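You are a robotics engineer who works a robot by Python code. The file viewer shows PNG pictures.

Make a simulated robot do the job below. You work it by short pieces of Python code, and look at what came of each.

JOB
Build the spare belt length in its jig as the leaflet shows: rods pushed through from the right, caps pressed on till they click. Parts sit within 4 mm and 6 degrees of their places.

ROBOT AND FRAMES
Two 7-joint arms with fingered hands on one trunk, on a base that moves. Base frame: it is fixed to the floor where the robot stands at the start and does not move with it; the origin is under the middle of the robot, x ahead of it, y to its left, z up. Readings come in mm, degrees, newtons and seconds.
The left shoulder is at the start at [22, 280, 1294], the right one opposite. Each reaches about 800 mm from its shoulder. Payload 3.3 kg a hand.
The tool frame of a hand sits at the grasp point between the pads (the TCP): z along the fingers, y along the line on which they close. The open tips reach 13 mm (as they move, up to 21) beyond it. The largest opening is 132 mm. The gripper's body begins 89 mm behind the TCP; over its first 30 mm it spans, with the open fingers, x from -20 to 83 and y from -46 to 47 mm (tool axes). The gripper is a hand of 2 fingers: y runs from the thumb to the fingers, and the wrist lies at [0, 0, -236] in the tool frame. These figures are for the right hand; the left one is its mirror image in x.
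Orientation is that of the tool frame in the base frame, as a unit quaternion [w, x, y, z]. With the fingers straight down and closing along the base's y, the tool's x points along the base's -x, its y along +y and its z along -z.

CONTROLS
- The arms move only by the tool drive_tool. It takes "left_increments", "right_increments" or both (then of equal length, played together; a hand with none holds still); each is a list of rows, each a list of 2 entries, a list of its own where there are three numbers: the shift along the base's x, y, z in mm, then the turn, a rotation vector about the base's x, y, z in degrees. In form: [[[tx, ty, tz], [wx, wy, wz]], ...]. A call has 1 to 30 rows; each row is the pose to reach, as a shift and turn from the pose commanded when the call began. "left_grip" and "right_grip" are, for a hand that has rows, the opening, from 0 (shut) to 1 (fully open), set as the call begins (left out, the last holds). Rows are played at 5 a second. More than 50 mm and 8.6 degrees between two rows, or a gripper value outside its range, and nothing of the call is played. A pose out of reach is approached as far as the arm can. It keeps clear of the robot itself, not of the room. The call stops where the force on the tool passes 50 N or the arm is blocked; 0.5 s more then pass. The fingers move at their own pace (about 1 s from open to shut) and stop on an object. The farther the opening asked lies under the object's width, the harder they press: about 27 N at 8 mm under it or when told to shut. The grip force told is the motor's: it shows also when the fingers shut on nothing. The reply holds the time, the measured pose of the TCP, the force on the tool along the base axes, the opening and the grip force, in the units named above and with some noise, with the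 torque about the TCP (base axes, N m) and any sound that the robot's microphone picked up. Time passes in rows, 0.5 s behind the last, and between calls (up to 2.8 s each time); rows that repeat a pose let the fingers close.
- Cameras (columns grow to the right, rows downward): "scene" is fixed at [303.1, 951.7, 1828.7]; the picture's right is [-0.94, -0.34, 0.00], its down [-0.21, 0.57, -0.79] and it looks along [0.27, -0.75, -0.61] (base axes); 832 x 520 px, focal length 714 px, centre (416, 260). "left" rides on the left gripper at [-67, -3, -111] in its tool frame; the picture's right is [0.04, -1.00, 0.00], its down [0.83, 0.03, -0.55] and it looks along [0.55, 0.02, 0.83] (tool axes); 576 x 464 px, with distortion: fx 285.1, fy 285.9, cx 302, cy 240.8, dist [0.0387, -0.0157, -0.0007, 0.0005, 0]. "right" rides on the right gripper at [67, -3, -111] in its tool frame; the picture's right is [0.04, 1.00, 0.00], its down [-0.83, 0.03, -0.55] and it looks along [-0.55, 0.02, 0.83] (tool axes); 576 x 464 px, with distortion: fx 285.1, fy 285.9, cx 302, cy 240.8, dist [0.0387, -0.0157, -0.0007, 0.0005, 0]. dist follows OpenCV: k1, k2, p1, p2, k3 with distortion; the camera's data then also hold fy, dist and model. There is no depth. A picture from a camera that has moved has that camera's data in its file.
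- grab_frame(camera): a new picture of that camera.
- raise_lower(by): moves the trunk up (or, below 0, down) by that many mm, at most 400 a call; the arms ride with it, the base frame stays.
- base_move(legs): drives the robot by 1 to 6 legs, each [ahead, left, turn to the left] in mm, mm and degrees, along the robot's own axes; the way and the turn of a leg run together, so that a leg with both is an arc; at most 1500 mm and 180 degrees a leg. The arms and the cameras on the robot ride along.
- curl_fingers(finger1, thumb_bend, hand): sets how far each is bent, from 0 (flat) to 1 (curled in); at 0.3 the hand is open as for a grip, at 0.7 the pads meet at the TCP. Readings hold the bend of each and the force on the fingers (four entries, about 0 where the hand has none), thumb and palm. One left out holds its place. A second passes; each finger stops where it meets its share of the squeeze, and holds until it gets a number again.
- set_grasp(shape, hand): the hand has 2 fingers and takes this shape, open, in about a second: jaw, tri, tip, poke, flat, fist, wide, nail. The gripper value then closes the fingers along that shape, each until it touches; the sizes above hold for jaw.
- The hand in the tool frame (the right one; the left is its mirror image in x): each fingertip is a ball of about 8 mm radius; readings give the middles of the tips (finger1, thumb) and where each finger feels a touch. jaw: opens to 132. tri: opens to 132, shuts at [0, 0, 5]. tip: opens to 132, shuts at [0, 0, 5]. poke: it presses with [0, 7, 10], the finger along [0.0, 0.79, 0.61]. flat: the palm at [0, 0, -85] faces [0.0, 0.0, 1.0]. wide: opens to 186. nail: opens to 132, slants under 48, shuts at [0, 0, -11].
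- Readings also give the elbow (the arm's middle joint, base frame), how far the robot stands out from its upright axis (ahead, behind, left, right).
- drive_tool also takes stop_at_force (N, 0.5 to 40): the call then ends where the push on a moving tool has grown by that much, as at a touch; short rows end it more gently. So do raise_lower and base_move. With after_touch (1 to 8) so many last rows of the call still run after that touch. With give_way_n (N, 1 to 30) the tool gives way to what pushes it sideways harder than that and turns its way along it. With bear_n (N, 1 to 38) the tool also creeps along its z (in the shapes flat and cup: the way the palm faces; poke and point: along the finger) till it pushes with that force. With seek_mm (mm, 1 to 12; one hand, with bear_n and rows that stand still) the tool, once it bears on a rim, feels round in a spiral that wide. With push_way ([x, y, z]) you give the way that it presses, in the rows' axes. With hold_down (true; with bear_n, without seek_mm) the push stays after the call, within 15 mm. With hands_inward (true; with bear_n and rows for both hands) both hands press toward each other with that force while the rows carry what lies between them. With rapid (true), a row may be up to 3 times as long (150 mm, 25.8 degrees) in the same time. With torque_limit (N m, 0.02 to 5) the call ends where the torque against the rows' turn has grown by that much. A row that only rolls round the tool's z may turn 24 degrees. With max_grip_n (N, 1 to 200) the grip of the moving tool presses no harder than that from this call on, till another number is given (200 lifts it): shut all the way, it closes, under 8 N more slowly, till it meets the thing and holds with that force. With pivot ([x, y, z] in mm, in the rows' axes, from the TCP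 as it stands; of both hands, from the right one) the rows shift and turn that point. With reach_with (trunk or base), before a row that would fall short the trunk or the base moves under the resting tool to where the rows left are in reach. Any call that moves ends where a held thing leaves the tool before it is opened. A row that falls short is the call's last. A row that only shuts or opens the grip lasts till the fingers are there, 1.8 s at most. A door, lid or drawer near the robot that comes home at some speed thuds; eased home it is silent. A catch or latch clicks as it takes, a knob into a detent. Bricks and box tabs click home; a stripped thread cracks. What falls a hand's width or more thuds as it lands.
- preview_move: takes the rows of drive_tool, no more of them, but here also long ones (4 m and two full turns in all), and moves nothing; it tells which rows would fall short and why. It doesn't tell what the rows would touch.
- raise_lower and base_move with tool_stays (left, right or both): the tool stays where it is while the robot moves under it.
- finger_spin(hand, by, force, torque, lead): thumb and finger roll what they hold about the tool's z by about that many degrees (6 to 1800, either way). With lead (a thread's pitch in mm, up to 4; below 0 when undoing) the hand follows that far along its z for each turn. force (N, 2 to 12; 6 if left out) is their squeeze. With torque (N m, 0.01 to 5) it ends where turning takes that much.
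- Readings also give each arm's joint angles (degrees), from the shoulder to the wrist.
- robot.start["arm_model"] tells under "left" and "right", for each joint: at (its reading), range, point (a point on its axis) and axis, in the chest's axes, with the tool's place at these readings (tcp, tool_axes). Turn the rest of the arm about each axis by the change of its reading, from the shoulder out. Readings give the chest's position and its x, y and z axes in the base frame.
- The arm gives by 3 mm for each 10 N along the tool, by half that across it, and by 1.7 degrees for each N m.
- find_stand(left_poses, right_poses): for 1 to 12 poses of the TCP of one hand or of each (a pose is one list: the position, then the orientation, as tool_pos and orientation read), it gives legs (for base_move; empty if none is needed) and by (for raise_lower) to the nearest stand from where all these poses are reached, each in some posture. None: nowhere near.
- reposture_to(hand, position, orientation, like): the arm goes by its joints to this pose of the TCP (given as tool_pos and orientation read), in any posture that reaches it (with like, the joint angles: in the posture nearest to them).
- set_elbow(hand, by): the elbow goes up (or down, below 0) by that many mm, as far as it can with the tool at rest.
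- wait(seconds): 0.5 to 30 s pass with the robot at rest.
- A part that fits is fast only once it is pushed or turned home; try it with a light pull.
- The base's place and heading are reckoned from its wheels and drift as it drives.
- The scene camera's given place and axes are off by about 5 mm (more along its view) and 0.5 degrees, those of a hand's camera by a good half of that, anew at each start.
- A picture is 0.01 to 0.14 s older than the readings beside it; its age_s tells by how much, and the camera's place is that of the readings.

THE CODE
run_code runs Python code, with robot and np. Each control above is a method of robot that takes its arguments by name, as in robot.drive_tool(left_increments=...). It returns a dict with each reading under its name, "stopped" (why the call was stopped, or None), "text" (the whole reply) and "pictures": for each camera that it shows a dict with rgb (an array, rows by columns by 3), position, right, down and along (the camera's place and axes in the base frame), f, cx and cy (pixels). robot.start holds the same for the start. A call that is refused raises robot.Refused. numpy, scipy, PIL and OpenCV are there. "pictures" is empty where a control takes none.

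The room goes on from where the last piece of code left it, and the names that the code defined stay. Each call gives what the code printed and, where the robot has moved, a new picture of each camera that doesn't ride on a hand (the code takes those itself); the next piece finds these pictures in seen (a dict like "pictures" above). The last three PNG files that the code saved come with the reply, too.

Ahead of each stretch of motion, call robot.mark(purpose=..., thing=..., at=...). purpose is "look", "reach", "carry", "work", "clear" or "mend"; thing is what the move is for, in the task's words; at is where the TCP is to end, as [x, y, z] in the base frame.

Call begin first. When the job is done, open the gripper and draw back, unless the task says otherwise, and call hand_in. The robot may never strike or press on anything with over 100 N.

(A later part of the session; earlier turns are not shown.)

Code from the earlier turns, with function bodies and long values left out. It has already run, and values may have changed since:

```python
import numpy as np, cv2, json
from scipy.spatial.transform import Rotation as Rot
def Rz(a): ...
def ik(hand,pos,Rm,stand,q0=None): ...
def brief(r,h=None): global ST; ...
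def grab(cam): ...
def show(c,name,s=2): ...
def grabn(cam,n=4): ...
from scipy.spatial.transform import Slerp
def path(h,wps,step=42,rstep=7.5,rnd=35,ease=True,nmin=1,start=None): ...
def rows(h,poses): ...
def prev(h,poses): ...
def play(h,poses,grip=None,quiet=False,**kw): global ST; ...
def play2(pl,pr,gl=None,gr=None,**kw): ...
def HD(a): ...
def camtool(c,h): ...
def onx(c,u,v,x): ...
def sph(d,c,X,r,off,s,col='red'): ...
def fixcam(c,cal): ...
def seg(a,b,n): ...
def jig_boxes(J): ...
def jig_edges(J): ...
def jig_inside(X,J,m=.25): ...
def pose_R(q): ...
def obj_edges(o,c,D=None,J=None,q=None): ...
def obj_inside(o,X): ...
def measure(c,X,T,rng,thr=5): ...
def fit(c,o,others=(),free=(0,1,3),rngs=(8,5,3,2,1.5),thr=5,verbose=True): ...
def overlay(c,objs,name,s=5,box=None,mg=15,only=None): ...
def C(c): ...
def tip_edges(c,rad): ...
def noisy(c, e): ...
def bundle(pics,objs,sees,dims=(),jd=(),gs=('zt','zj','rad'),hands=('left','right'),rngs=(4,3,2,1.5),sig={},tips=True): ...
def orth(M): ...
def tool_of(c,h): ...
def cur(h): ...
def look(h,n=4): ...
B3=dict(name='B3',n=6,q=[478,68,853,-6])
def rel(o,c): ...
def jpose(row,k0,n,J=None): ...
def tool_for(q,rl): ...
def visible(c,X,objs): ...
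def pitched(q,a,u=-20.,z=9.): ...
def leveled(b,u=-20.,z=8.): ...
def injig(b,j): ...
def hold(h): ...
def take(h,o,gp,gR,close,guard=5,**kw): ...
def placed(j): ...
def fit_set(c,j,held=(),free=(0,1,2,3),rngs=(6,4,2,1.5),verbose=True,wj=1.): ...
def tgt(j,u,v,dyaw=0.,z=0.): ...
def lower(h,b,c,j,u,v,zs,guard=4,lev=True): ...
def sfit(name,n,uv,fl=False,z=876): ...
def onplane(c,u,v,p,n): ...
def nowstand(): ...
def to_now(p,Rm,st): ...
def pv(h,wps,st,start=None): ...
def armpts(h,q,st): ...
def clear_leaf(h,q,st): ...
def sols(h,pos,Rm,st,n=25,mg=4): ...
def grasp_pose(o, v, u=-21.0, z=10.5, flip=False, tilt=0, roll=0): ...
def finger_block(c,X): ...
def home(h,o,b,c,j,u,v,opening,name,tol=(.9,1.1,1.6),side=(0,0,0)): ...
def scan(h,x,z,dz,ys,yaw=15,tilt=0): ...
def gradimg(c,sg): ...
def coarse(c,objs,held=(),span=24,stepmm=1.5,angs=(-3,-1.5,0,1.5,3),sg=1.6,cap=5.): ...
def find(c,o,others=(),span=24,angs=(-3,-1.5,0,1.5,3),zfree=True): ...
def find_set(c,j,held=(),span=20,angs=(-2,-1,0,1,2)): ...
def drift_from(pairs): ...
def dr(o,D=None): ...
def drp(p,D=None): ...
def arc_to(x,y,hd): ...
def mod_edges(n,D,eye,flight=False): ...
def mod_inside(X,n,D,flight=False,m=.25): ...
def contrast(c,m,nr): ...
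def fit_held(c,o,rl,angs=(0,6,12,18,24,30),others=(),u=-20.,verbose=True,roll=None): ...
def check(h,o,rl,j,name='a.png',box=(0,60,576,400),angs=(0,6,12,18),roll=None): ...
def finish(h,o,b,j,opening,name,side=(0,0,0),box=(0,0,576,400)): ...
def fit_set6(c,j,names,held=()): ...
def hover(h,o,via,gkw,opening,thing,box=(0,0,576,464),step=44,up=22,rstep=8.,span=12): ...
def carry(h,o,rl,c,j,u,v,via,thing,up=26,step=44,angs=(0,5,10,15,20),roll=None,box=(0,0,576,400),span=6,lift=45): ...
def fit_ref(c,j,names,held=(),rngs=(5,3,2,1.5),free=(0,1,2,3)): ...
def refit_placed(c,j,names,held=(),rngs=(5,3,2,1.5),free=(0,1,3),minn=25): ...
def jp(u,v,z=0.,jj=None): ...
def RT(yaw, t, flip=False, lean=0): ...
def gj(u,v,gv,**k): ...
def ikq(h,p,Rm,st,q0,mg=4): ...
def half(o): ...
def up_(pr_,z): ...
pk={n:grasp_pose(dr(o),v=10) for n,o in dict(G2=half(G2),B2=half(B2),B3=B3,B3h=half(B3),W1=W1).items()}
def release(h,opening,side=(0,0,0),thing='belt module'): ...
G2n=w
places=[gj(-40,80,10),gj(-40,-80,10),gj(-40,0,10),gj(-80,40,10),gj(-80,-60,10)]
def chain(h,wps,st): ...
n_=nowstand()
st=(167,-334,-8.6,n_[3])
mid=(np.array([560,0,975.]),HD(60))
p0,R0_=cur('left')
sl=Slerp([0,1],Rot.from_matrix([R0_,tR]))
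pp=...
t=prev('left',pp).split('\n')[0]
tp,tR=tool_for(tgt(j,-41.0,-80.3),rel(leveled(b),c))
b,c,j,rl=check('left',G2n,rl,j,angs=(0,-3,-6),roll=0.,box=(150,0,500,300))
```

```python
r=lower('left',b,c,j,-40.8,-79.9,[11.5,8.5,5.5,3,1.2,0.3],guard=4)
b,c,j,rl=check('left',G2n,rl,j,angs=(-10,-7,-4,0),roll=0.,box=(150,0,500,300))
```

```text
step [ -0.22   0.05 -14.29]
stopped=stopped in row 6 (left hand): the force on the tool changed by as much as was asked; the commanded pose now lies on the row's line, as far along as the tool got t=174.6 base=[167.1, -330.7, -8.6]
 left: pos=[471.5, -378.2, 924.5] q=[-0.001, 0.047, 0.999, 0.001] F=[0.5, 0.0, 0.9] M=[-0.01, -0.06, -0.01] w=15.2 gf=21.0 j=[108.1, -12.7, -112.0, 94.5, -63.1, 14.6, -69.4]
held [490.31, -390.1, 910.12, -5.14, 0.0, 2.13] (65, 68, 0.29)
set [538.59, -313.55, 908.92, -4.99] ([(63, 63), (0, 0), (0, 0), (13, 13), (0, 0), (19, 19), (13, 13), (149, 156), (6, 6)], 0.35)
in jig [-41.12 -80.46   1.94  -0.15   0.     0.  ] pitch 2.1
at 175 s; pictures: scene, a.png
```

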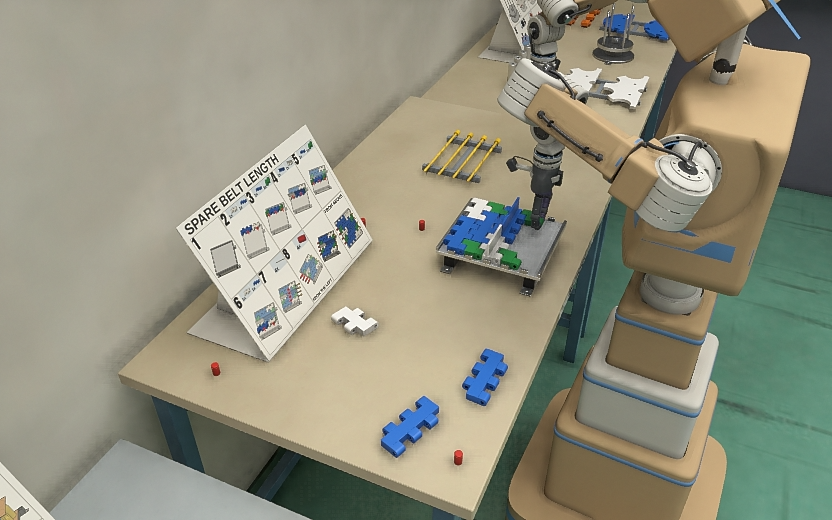

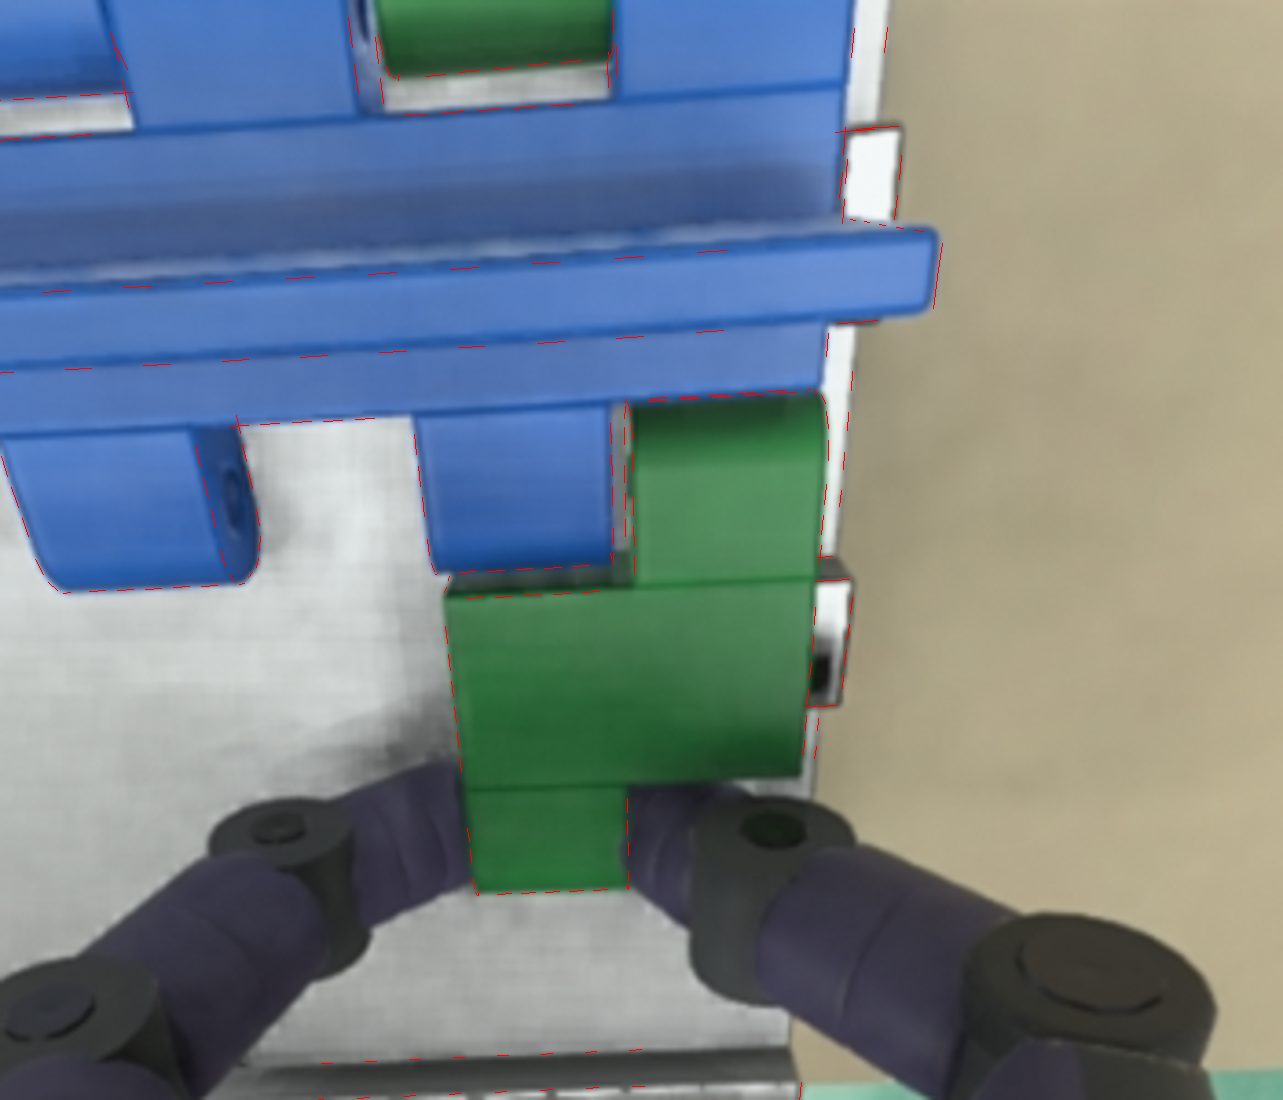

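```python
c,j=finish('left',G2n,b,j,33,'G2',side=Rz(j['q'][3])@[-1.2,0,0])
```

```text
stopped=None t=175.9 base=[167.1, -330.7, -8.6]
 left: pos=[471.2, -378.2, 924.9] q=[-0.002, 0.047, 0.999, 0.001] F=[-0.5, -0.1, 0.1] M=[0.01, 0.02, -0.02] w=34.4 gf=22.0 j=[108.1, -12.7, -111.9, 94.5, -63.1, 14.7, -69.4]
[0.1, 0.0, 0.0, 0.0, 0.6, 0.1] [[-0.7, 22.2, 3.7], [0.2, -24.8, 3.9]] gap 31.0
stopped=None t=177.4 base=[167.1, -330.7, -8.6]
 left: pos=[469.1, -378.2, 953.2] q=[-0.001, 0.048, 0.999, 0.001] F=[-0.7, 0.4, -0.8] M=[0.01, 0.01, 0.04] w=32.0 gf=0.0 j=[111.9, -11.5, -108.6, 96.2, -65.1, 17.9, -68.6]
set [537.57, -312.15, 909.64, -5.0] ([(82, 84), (0, 0), (0, 0), (14, 14), (0, 0), (22, 22), (38, 41), (169, 173), (37, 37), (61, 67)], 0.43)
too few edges
B4 in jig [80.   39.82  0.    0.  ] (0, 1, 9) (not used)
too few edges
W2 in jig [ 80.32 -59.98   0.     0.06] (0, 1, 9) (not used)
G4 in jig [ 41.29 -80.22   0.     0.28] (14, 14, 0.29) (not used)
too few edges
G1 in jig [40.51 80.95  0.    0.44] (0, 1, 9) (not used)
B1 in jig [41.33 -0.01  0.   -0.05] (25, 25, 0.18) (not used)
WF in jig [ 0.48 59.85  0.    0.18] (41, 41, 0.22) 
BF in jig [ -0.72 -39.35   0.     0.43] (169, 173, 0.42) 
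G3 in jig [-40.04  80.31   0.    -2.12] (37, 37, 0.17) 
G2 in jig [-41.35 -80.77   0.     2.38] (73, 73, 0.25) 
set [537.58, -312.16, 909.69, -5.02] ([(79, 83), (0, 0), (0, 0), (14, 14), (0, 0), (21, 21), (41, 41), (167, 173), (37, 37), (73, 73)], 0.32)
at 177 s; pictures: scene, a.png
```

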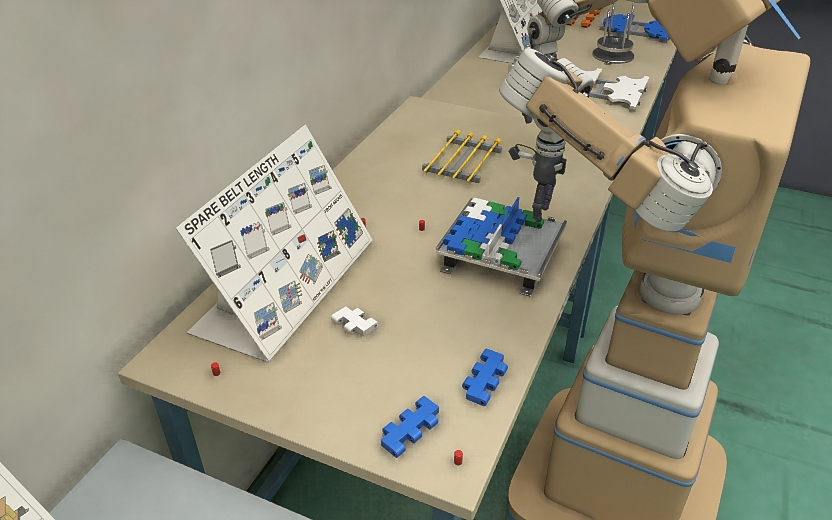

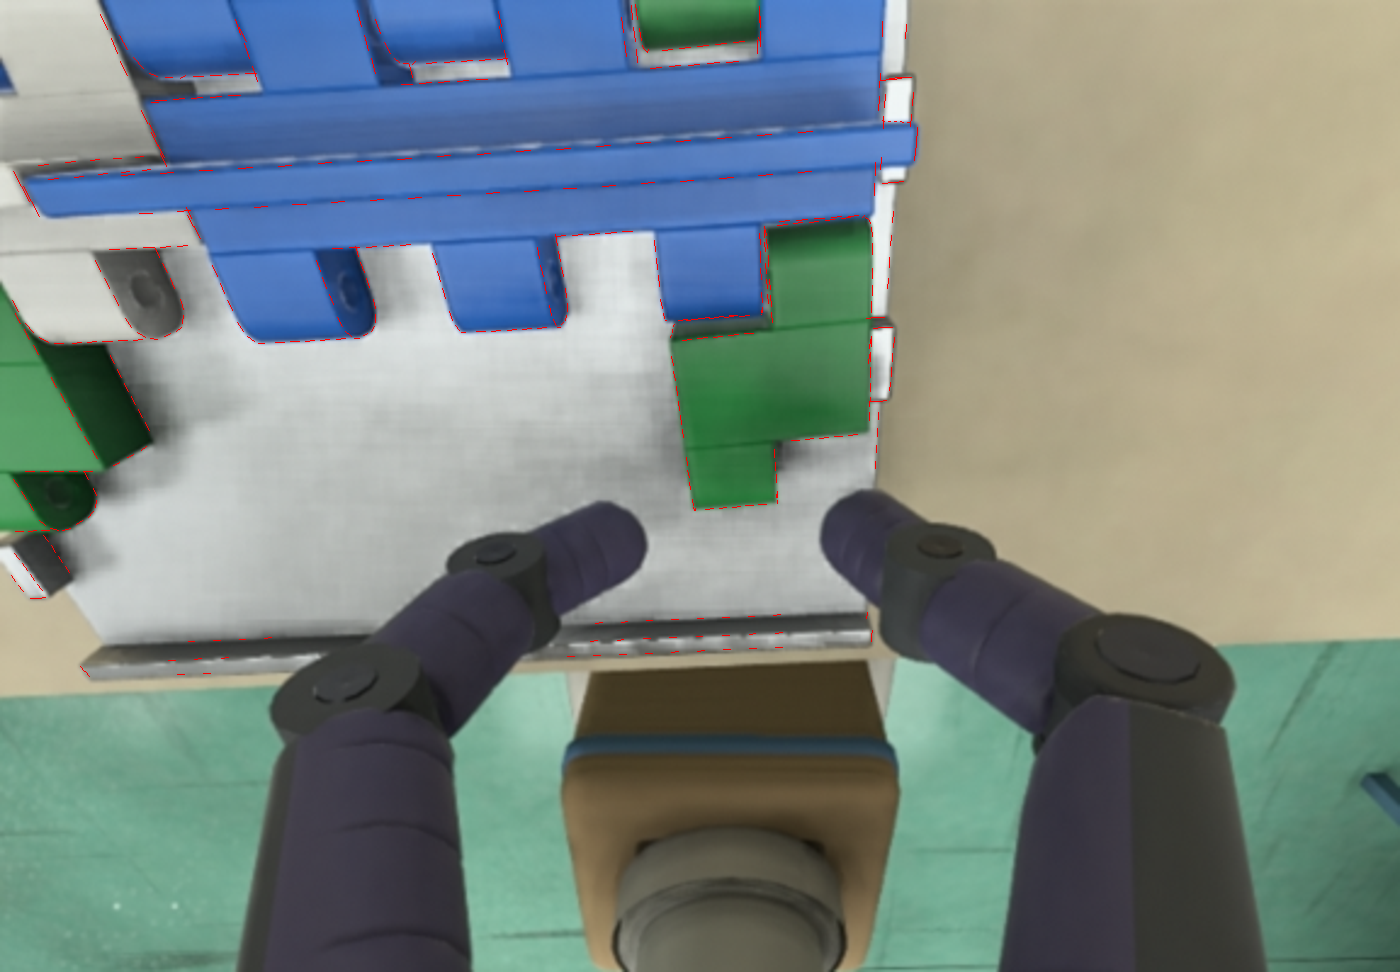

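```python
B3n=dr(B3);gkB=dict(v=10,u=-21.,z=11.0)
w,c=hover('left',B3n,[((462,-300,972),.1),((455,-120,972),.6)],gkB,108,'blue module',up=22,span=14,step=46)
```

```text
13 every row is in reach
stopped=None t=181.5 base=[167.1, -330.7, -8.6]
 left: pos=[458.6, 77.4, 894.9] q=[0.0, 0.083, 0.997, -0.002] F=[-0.1, -0.8, -0.4] M=[0.01, -0.03, -0.01] w=107.1 gf=0.0 j=[129.8, 84.9, -141.3, 130.0, -78.0, -5.6, -137.8]
B3 [474.09, 61.96, 859.93, -9.06] edges/vis/med (195, 199, 0.29)
to go [ -3.77  -2.11 -19.99]
at 182 s; pictures: scene, a.png
```

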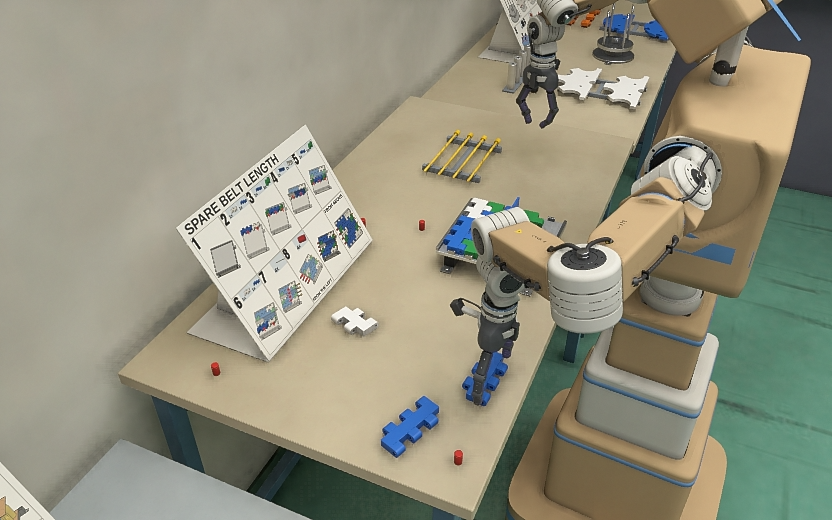

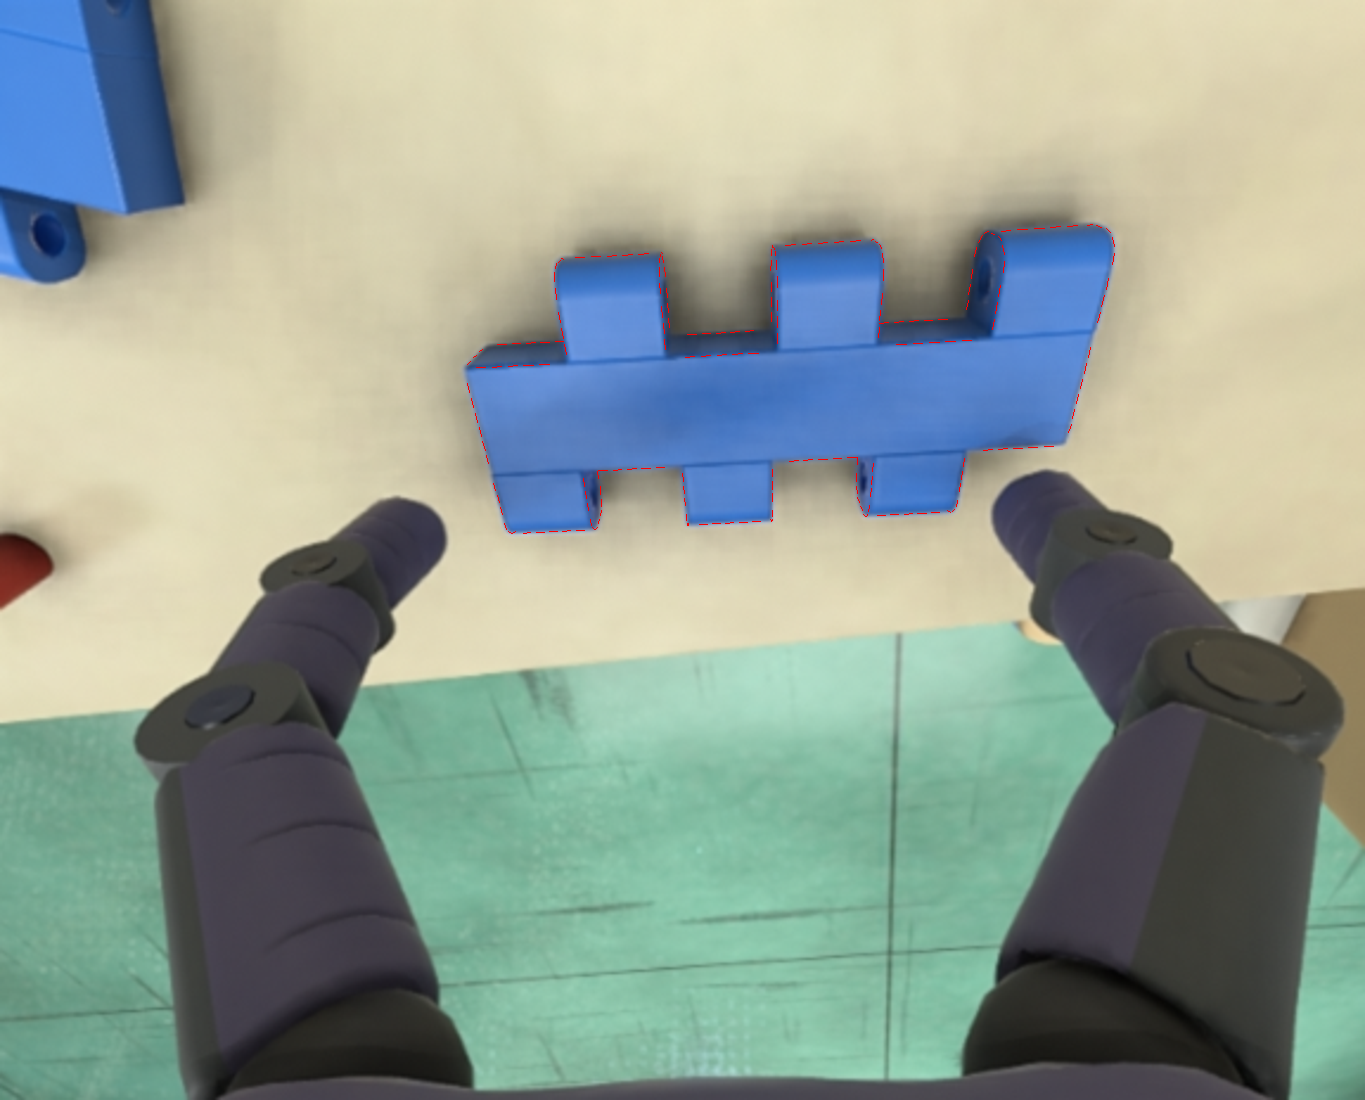

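```python
B3n=w;gp,gR=grasp_pose(w,**gkB)
b,c,rl=take('left',w,gp,gR,84)
b=fit_held(c,B3n,rl,angs=(0,3));rl=rel(b,c)
res=carry('left',B3n,rl,c,j,-40.8,0.2,[((462,-60,966),.4)],'blue module',up=30,lift=40,angs=(0,5,10,15),step=46)
if res: b,c,j,rl=res
```

```text
stopped=None t=182.9 base=[167.1, -330.7, -8.6]
 left: pos=[456.7, 74.8, 876.6] q=[0.0, 0.078, 0.997, -0.002] F=[0.4, -0.5, 0.2] M=[0.02, -0.02, 0.01] w=107.1 gf=0.1 j=[120.5, 84.6, -136.8, 129.6, -74.6, -8.8, -137.7]
stopped=None t=184.0 base=[167.1, -330.7, -8.6]
 left: pos=[456.8, 74.8, 876.6] q=[0.0, 0.078, 0.997, -0.003] F=[-0.8, 0.0, 0.2] M=[-0.04, 0.01, 0.01] w=91.4 gf=26.6 j=[120.6, 84.7, -136.8, 129.5, -74.6, -8.7, -137.9]
[28.2, 0.1, 0.0, 0.0, 27.7, 0.0] [[0.3, 54.0, 5.7], [-0.2, -53.7, 4.7]]
B3 [474.37, 61.49, 859.45, -8.52] edges/vis/med (180, 188, 0.36)
in hand [-21.52  -9.13  15.99]
held [474.43, 61.42, 859.52, -8.8, 0.92, -0.43] (181, 188, 0.29)
12 every row is in reach
stopped=None t=187.8 base=[167.1, -330.7, -8.6]
 left: pos=[477.4, -295.9, 957.3] q=[-0.002, 0.044, 0.999, -0.008] F=[0.3, -0.1, -0.4] M=[0.03, 0.02, -0.02] w=90.7 gf=21.5 j=[117.7, 3.4, -115.2, 115.7, -56.8, 14.1, -65.8]
[23.6, 0.0, 0.0, 0.0, 20.3, 0.0]
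held [497.06, -306.21, 938.24, -4.55, 0.57, 7.41] (187, 190, 0.29)
set [538.8, -313.29, 909.13, -5.14] ([(106, 107), (0, 0), (0, 0), (8, 8), (14, 14), (39, 40), (108, 110), (120, 126), (53, 55), (45, 45)], 0.44)
in jig [-41.01   3.3   31.62   0.59   0.57   0.  ] pitch 7.4
at 188 s; pictures: scene, a.png
```

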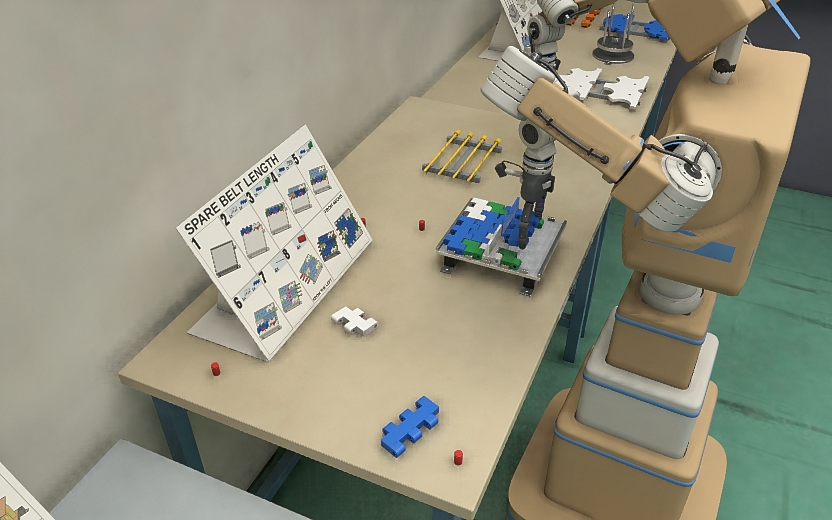

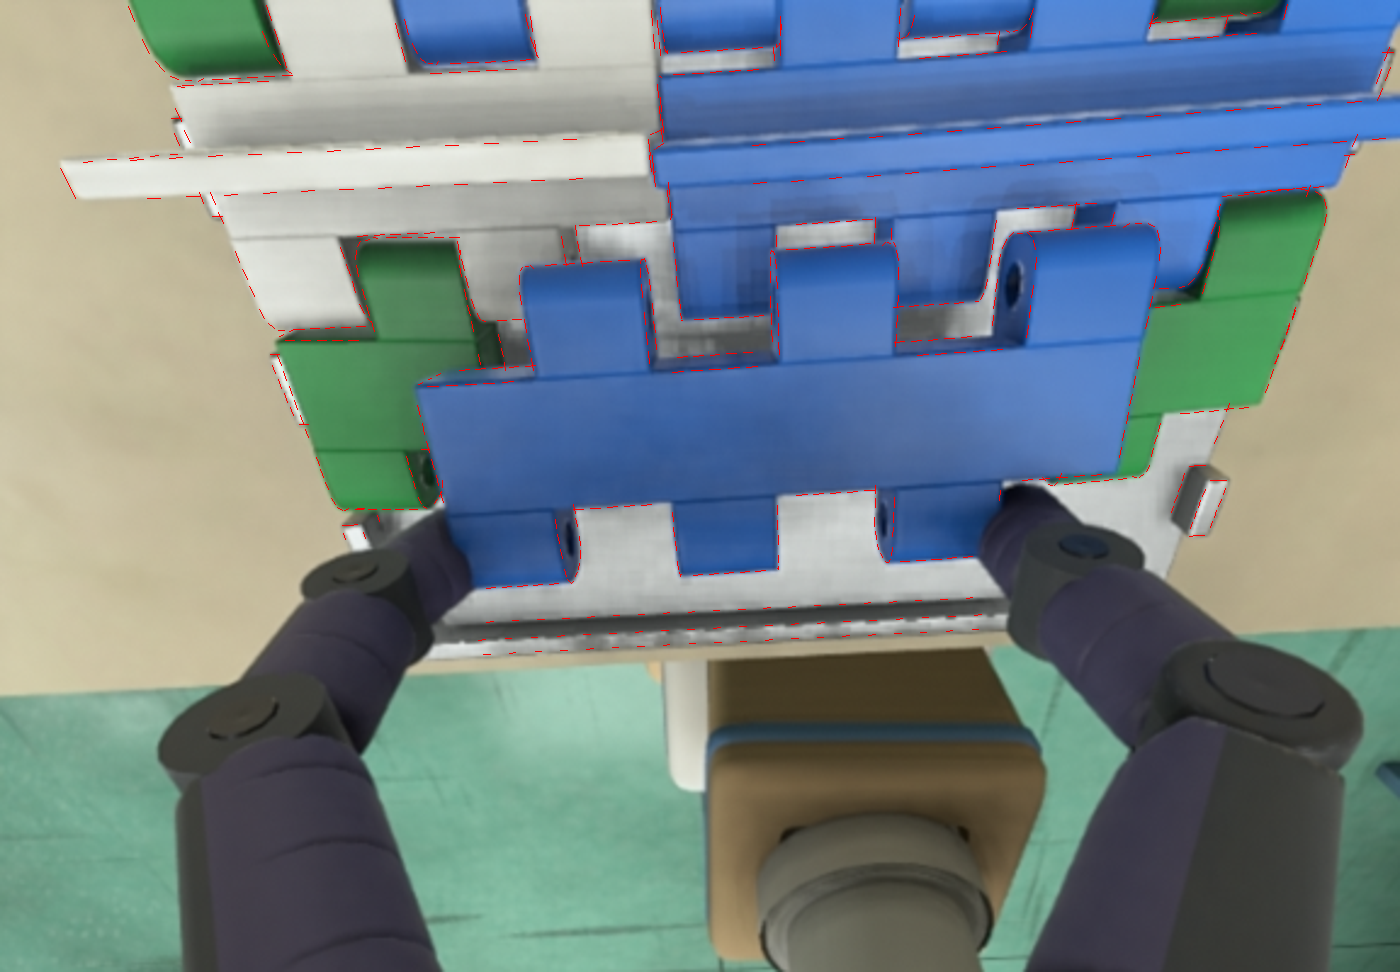

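```python
r=lower('left',b,c,j,-40.7,0.15,[28,24.5,22.6,22.4])
b,c,j,rl=check('left',B3n,rl,j,angs=(0,3),box=(60,0,560,300));refit_placed(C(c),j,['WF','BF','G2','G3'],held=[b])
```

```text
step [  0.15  -2.8  -31.71]
stopped=None t=189.0 base=[167.1, -330.7, -8.6]
 left: pos=[475.4, -299.4, 948.8] q=[-0.002, 0.052, 0.999, -0.013] F=[-0.2, -0.2, -0.4] M=[0.03, 0.06, -0.01] w=90.7 gf=21.7 j=[116.2, 2.7, -115.8, 115.4, -56.2, 12.3, -66.4]
held [494.38, -310.75, 929.82, -5.44, 0.02, 7.12] (178, 190, 0.32)
set [537.77, -313.31, 910.14, -5.26] ([(97, 100), (0, 0), (0, 0), (0, 0), (12, 14), (35, 37), (102, 106), (116, 119), (55, 57), (43, 44)], 0.45)
in jig [-42.3   -1.44  22.09  -0.18   0.02   0.  ] pitch 7.1
WF in jig [ 0.54 59.94  0.    0.16] (104, 108, 0.35) 
BF in jig [ -0.67 -39.34   0.     0.44] (116, 119, 0.46) 
G3 in jig [-40.6   79.97   0.    -2.91] (51, 53, 0.21) 
G2 in jig [-41.21 -80.72   0.     2.27] (43, 43, 0.2)
at 189 s; pictures: scene, a.png
```

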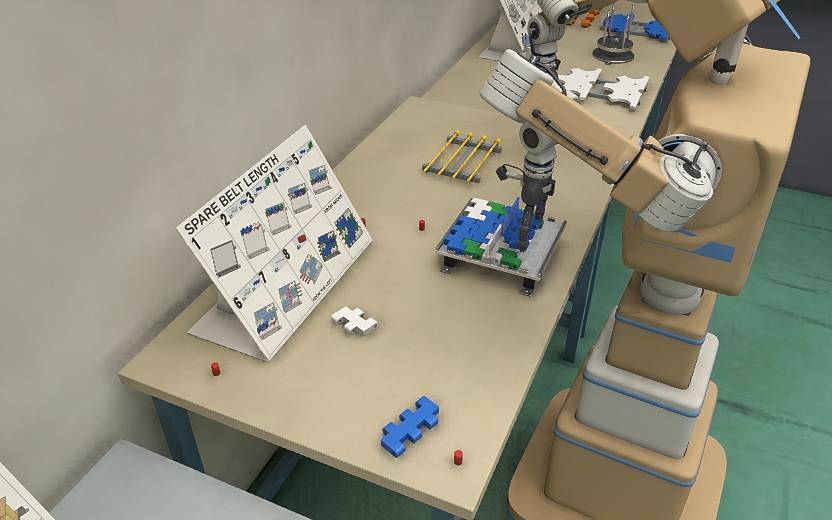

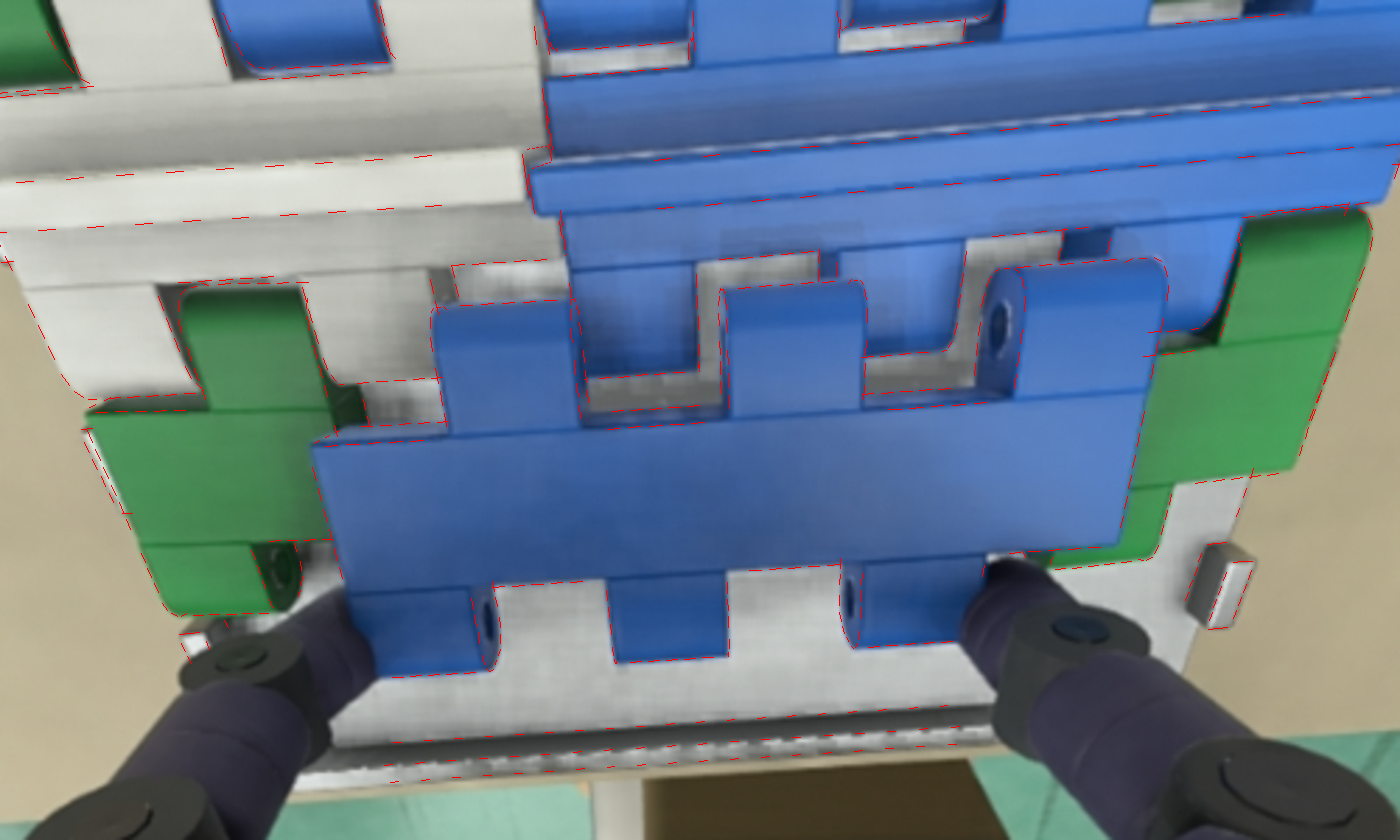

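```python
r=lower('left',b,c,j,-40.9,-0.1,[21.9,21.6])
b,c,j,rl=check('left',B3n,rl,j,angs=(0,3),box=(60,0,560,300))
```

```text
step [  1.48   1.15 -22.1 ]
stopped=None t=189.9 base=[167.1, -330.7, -8.6]
 left: pos=[476.3, -298.7, 947.4] q=[-0.002, 0.052, 0.999, -0.013] F=[0.5, -0.1, -1.3] M=[-0.01, 0.02, -0.03] w=90.7 gf=21.6 j=[116.2, 3.1, -115.9, 115.6, -56.2, 12.1, -66.6]
held [494.06, -308.0, 928.03, -5.45, 0.04, 7.34] (184, 190, 0.31)
set [536.72, -312.36, 909.02, -5.26] ([(95, 98), (0, 0), (0, 0), (0, 0), (14, 14), (34, 37), (103, 107), (118, 122), (48, 49), (44, 44)], 0.4)
in jig [-41.7    0.42  21.51  -0.19   0.04   0.  ] pitch 7.3
at 190 s; pictures: scene, a.png
```

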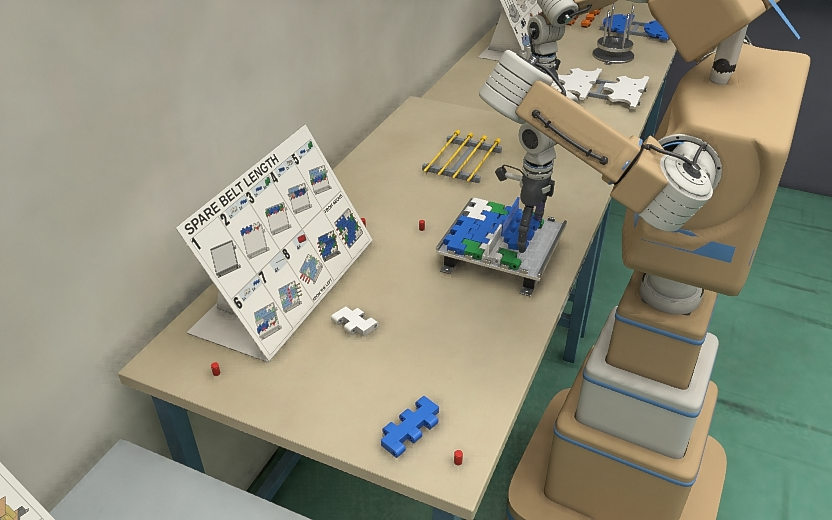

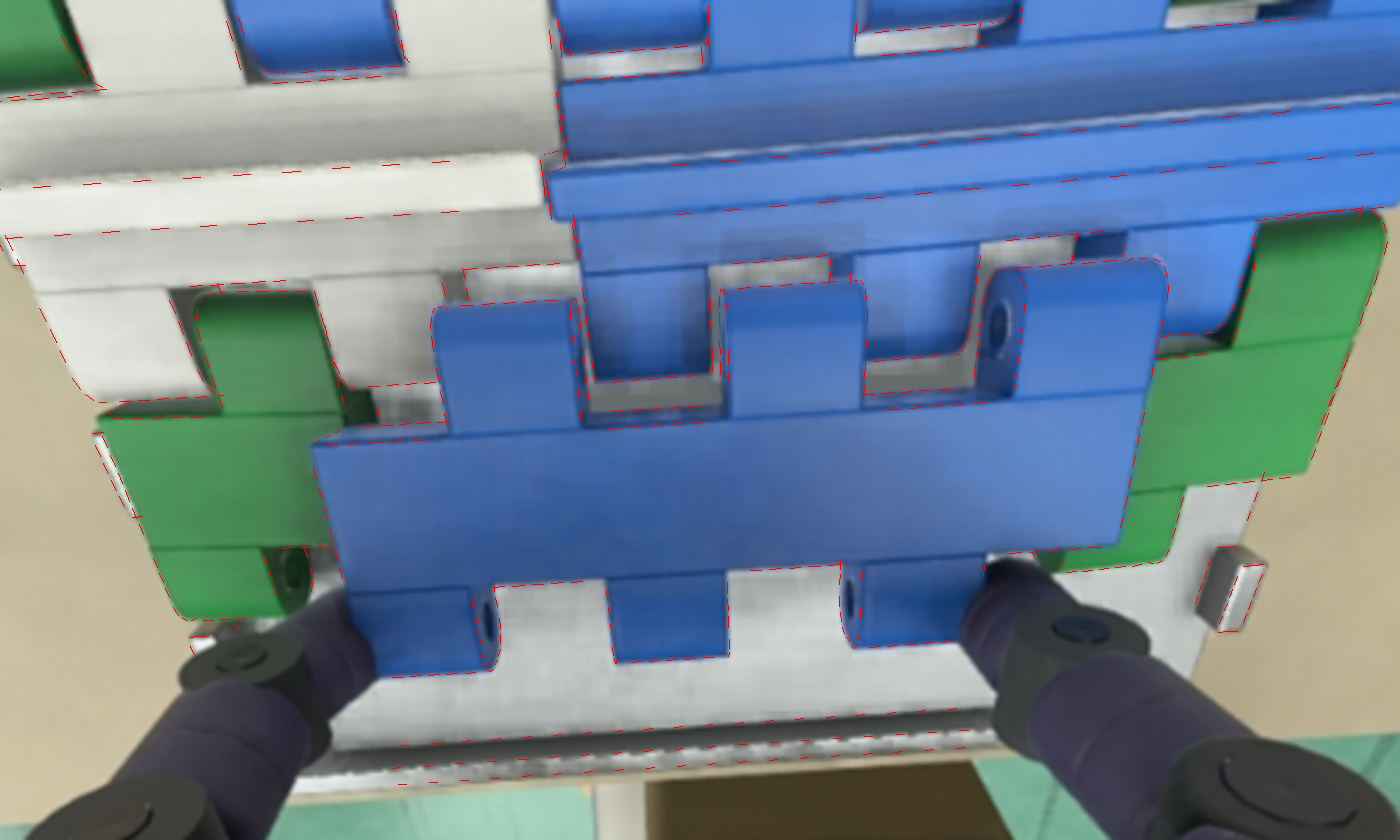

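```python
r=lower('left',b,c,j,-41.0,0.1,[20.3,18.8,17,15,13.5],guard=3)
b,c,j,rl=check('left',B3n,rl,j,angs=(0,-3,-6),box=(60,0,560,300));refit_placed(C(c),j,['WF','BF','G2','G3'],held=[b])
```

```text
step [  0.63  -0.44 -21.51]
stopped=None t=191.4 base=[167.1, -330.7, -8.6]
 left: pos=[478.2, -298.3, 939.0] q=[-0.001, 0.047, 0.999, -0.014] F=[0.9, -0.3, -1.1] M=[0.0, 0.0, -0.04] w=89.9 gf=20.4 j=[114.9, 2.8, -116.7, 114.9, -55.9, 10.9, -66.8]
held [497.91, -310.06, 921.14, -4.78, -0.02, 5.67] (187, 188, 0.31)
set [538.52, -313.81, 909.22, -5.03] ([(94, 95), (0, 0), (0, 0), (6, 6), (13, 14), (35, 39), (101, 106), (105, 119), (36, 46), (44, 44)], 0.51)
in jig [-39.9    0.19  13.85   0.25  -0.02   0.  ] pitch 5.7
WF in jig [ 0.51 59.92  0.    0.05] (101, 107, 0.39) 
BF in jig [ -0.34 -39.43   0.     0.32] (113, 118, 0.4) 
G3 in jig [-39.71  79.88   0.    -2.35] (46, 46, 0.3) 
G2 in jig [-41.47 -80.67   0.     2.44] (43, 44, 0.22)
at 191 s; pictures: scene, a.png
```

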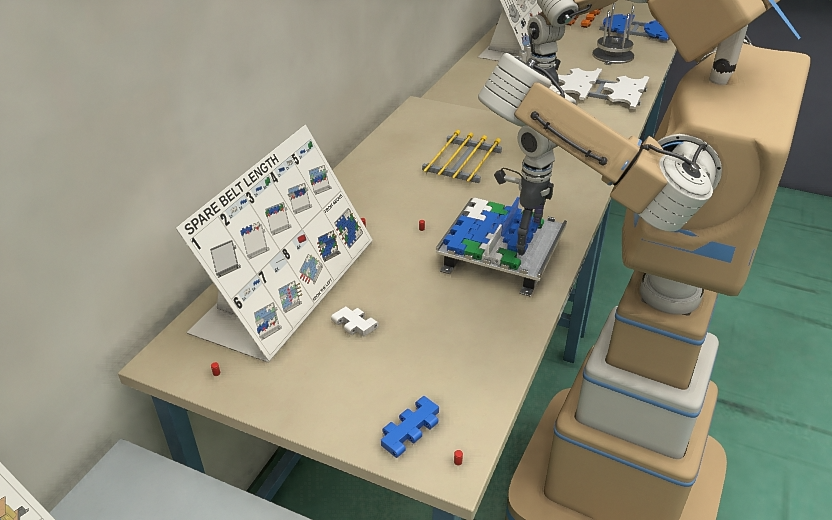

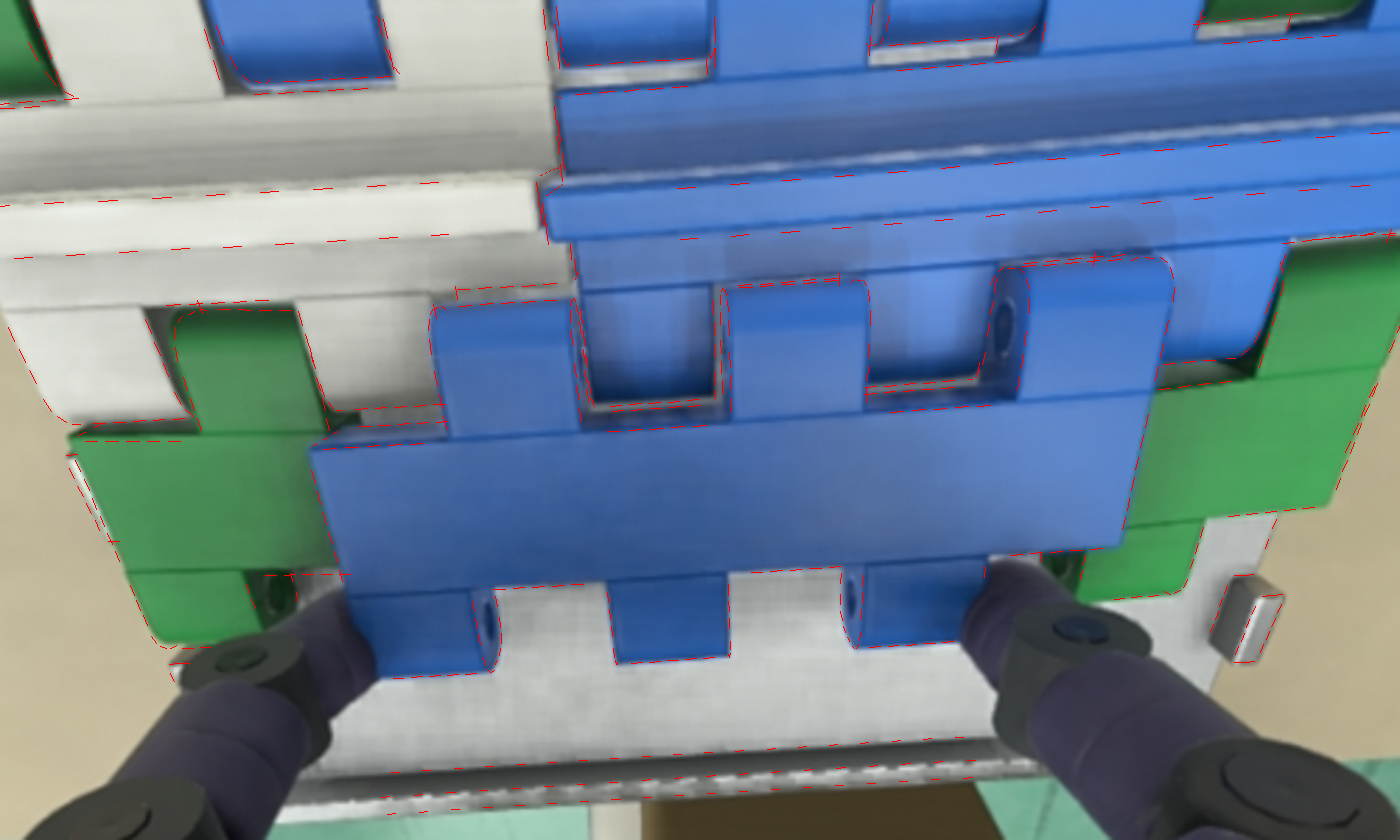

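```python
r=lower('left',b,c,j,-40.4,0.0,[11.5,9,6,3.5,1.5,0.3],guard=4)
b,c,j,rl=check('left',B3n,rl,j,angs=(-6,-3,0),box=(60,0,560,300));refit_placed(C(c),j,['WF','BF','G2','G3'],held=[b])
```

```text
step [ -0.47  -0.06 -13.85]
stopped=stopped in row 6 (left hand): the force on the tool changed by as much as was asked; the commanded pose now lies on the row's line, as far along as the tool got t=193.6 base=[167.1, -330.7, -8.6]
 left: pos=[478.0, -298.2, 925.1] q=[0.0, 0.05, 0.999, -0.013] F=[-0.1, 0.8, 1.0] M=[0.09, -0.04, 0.01] w=89.5 gf=19.1 j=[112.9, 1.8, -117.9, 113.9, -55.5, 9.0, -67.5]
held [497.63, -310.77, 908.07, -4.51, -0.55, 1.62] (174, 188, 0.28)
set [538.16, -313.46, 908.21, -4.69] ([(74, 78), (0, 0), (0, 0), (0, 0), (5, 7), (16, 31), (86, 94), (97, 111), (44, 44), (36, 38)], 0.58)
in jig [-40.37  -0.63   0.42   0.18  -0.55   0.  ] pitch 1.6
WF in jig [ 0.4  59.59  0.   -0.52] (90, 93, 0.43) 
BF in jig [  0.02 -39.23   0.    -0.13] (103, 111, 0.43) 
G3 in jig [-39.67  79.83   0.    -2.68] (44, 44, 0.41) 
G2 in jig [-42.29 -80.39   0.     3.21] (40, 42, 0.21)
at 194 s; pictures: scene, a.png
```

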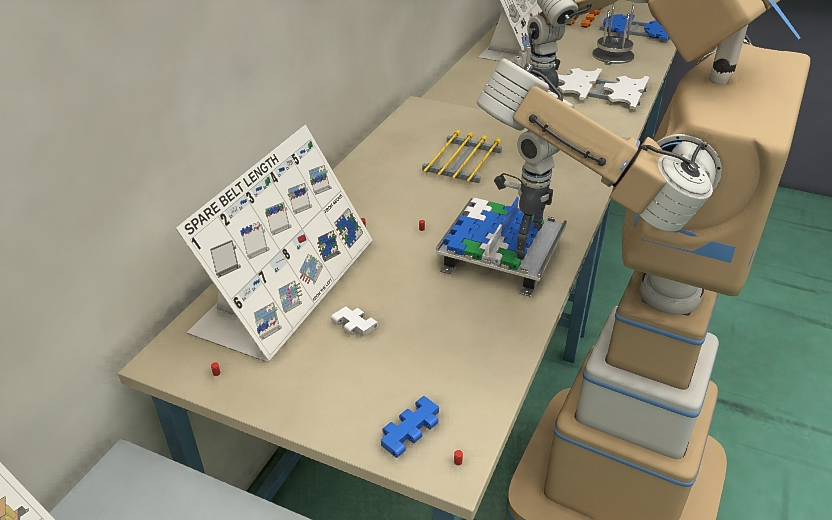

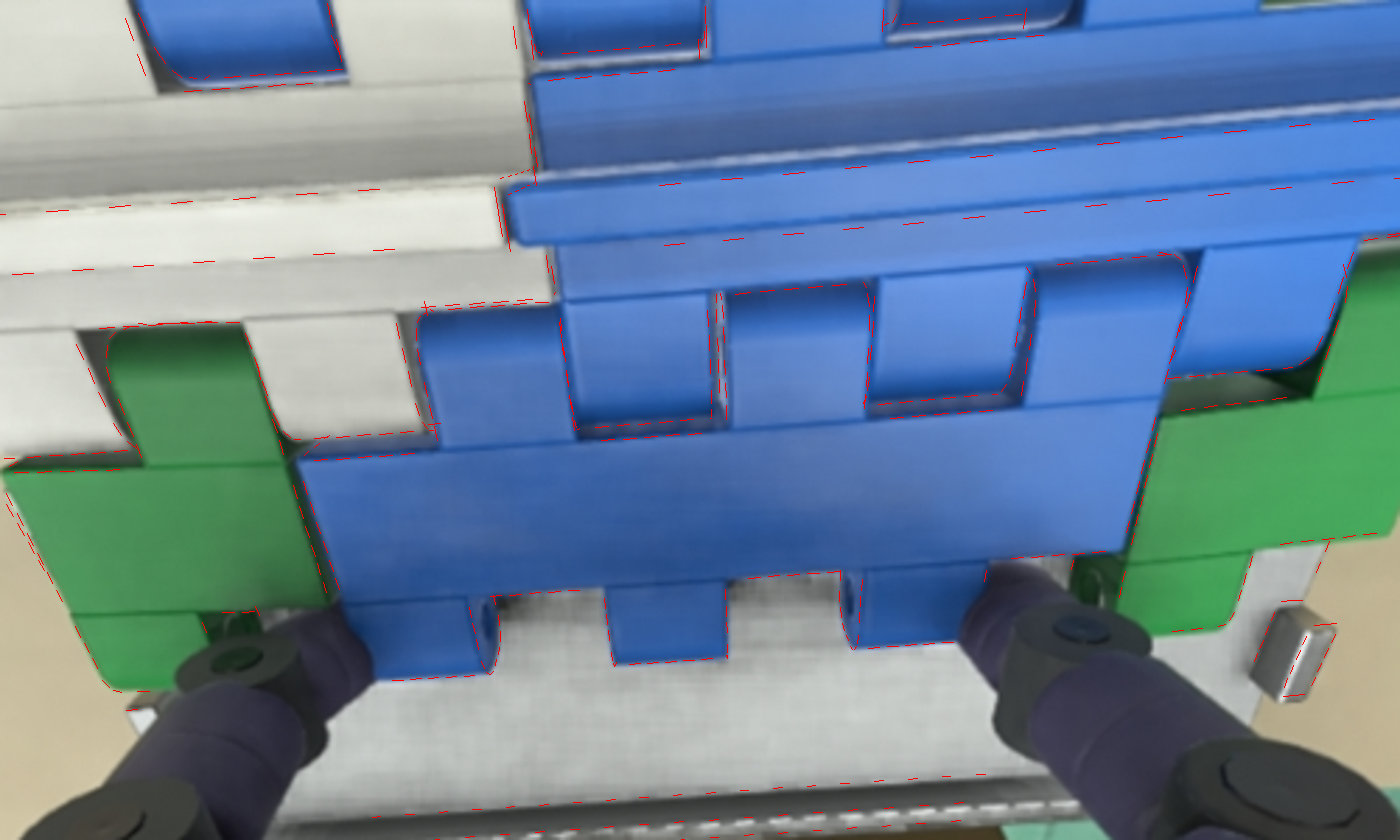

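```python
c,j=finish('left',B3n,b,j,102,'B3')
j=fit_ref(C(c),j,['B1','G1']);refit_placed(C(c),j,['WF','BF','G2','G3','B3']);overlay(C(c),[j]+placed(j),'a.png',box=(0,0,576,330))
```

```text
stopped=None t=194.9 base=[167.1, -330.7, -8.6]
 left: pos=[477.8, -298.5, 925.0] q=[0.0, 0.052, 0.999, -0.014] F=[-0.8, 0.6, 0.1] M=[0.01, 0.03, -0.02] w=106.3 gf=0.0 j=[112.9, 1.9, -117.9, 113.9, -55.4, 9.0, -67.6]
[0.1, 0.0, 0.1, 0.1, 0.1, 0.1] [[0.2, 62.2, 5.0], [-0.2, -59.7, 5.5]] gap 105.9
stopped=None t=196.4 base=[167.1, -330.7, -8.6]
 left: pos=[478.6, -297.5, 956.4] q=[0.0, 0.052, 0.999, -0.015] F=[0.4, 0.7, 0.4] M=[0.03, -0.01, 0.01] w=102.9 gf=0.1 j=[117.0, 3.6, -114.8, 115.4, -57.0, 13.3, -66.8]
set [537.59, -312.83, 908.15, -4.78] ([(103, 106), (0, 0), (0, 0), (1, 7), (11, 16), (37, 42), (115, 119), (130, 138), (56, 56), (57, 59), (165, 169)], 0.51)
too few edges
B4 in jig [80.   39.82  0.    0.  ] (0, 1, 9) (not used)
too few edges
W2 in jig [ 80.32 -59.98   0.     0.06] (0, 1, 9) (not used)
too few edges
G4 in jig [ 41.59 -79.75   0.     1.67] (0, 1, 9) (not used)
G1 in jig [40.85 79.91  0.   -0.56] (15, 15, 0.21) (not used)
B1 in jig [40.67 -0.48  0.   -0.21] (42, 43, 0.21) (not used)
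WF in jig [ 0.37 59.73  0.   -0.59] (117, 119, 0.38) 
BF in jig [ -0.05 -39.88   0.     0.11] (134, 138, 0.48) 
G3 in jig [-39.6   79.92   0.    -2.57] (56, 57, 0.34) 
G2 in jig [-42.13 -80.63   0.     2.03] (59, 59, 0.23) 
B3 in jig [-40.39  -1.01   0.    -0.38] (164, 169, 0.35) 
set [537.51, -312.81, 907.96, -4.77] ([(102, 105), (0, 0), (0, 0), (2, 7), (14, 16), (38, 41), (119, 122), (135, 140), (57, 57), (58, 58), (164, 170)], 0.43)
set [537.04, -312.68, 907.87, -4.94] ([(103, 106), (13, 16), (40, 41)], 0.47)
WF in jig [ 0.73 59.73  0.   -0.43] (119, 123, 0.31) 
BF in jig [  0.48 -40.07   0.     0.47] (136, 140, 0.38) 
G3 in jig [-39.31  79.89   0.    -2.46] (57, 58, 0.38) 
G2 in jig [-41.41 -81.03   0.     2.09] (59, 59, 0.21) 
B3 in jig [-39.89  -1.2    0.    -0.22] (164, 170, 0.34)
at 196 s; pictures: scene, a.png
```

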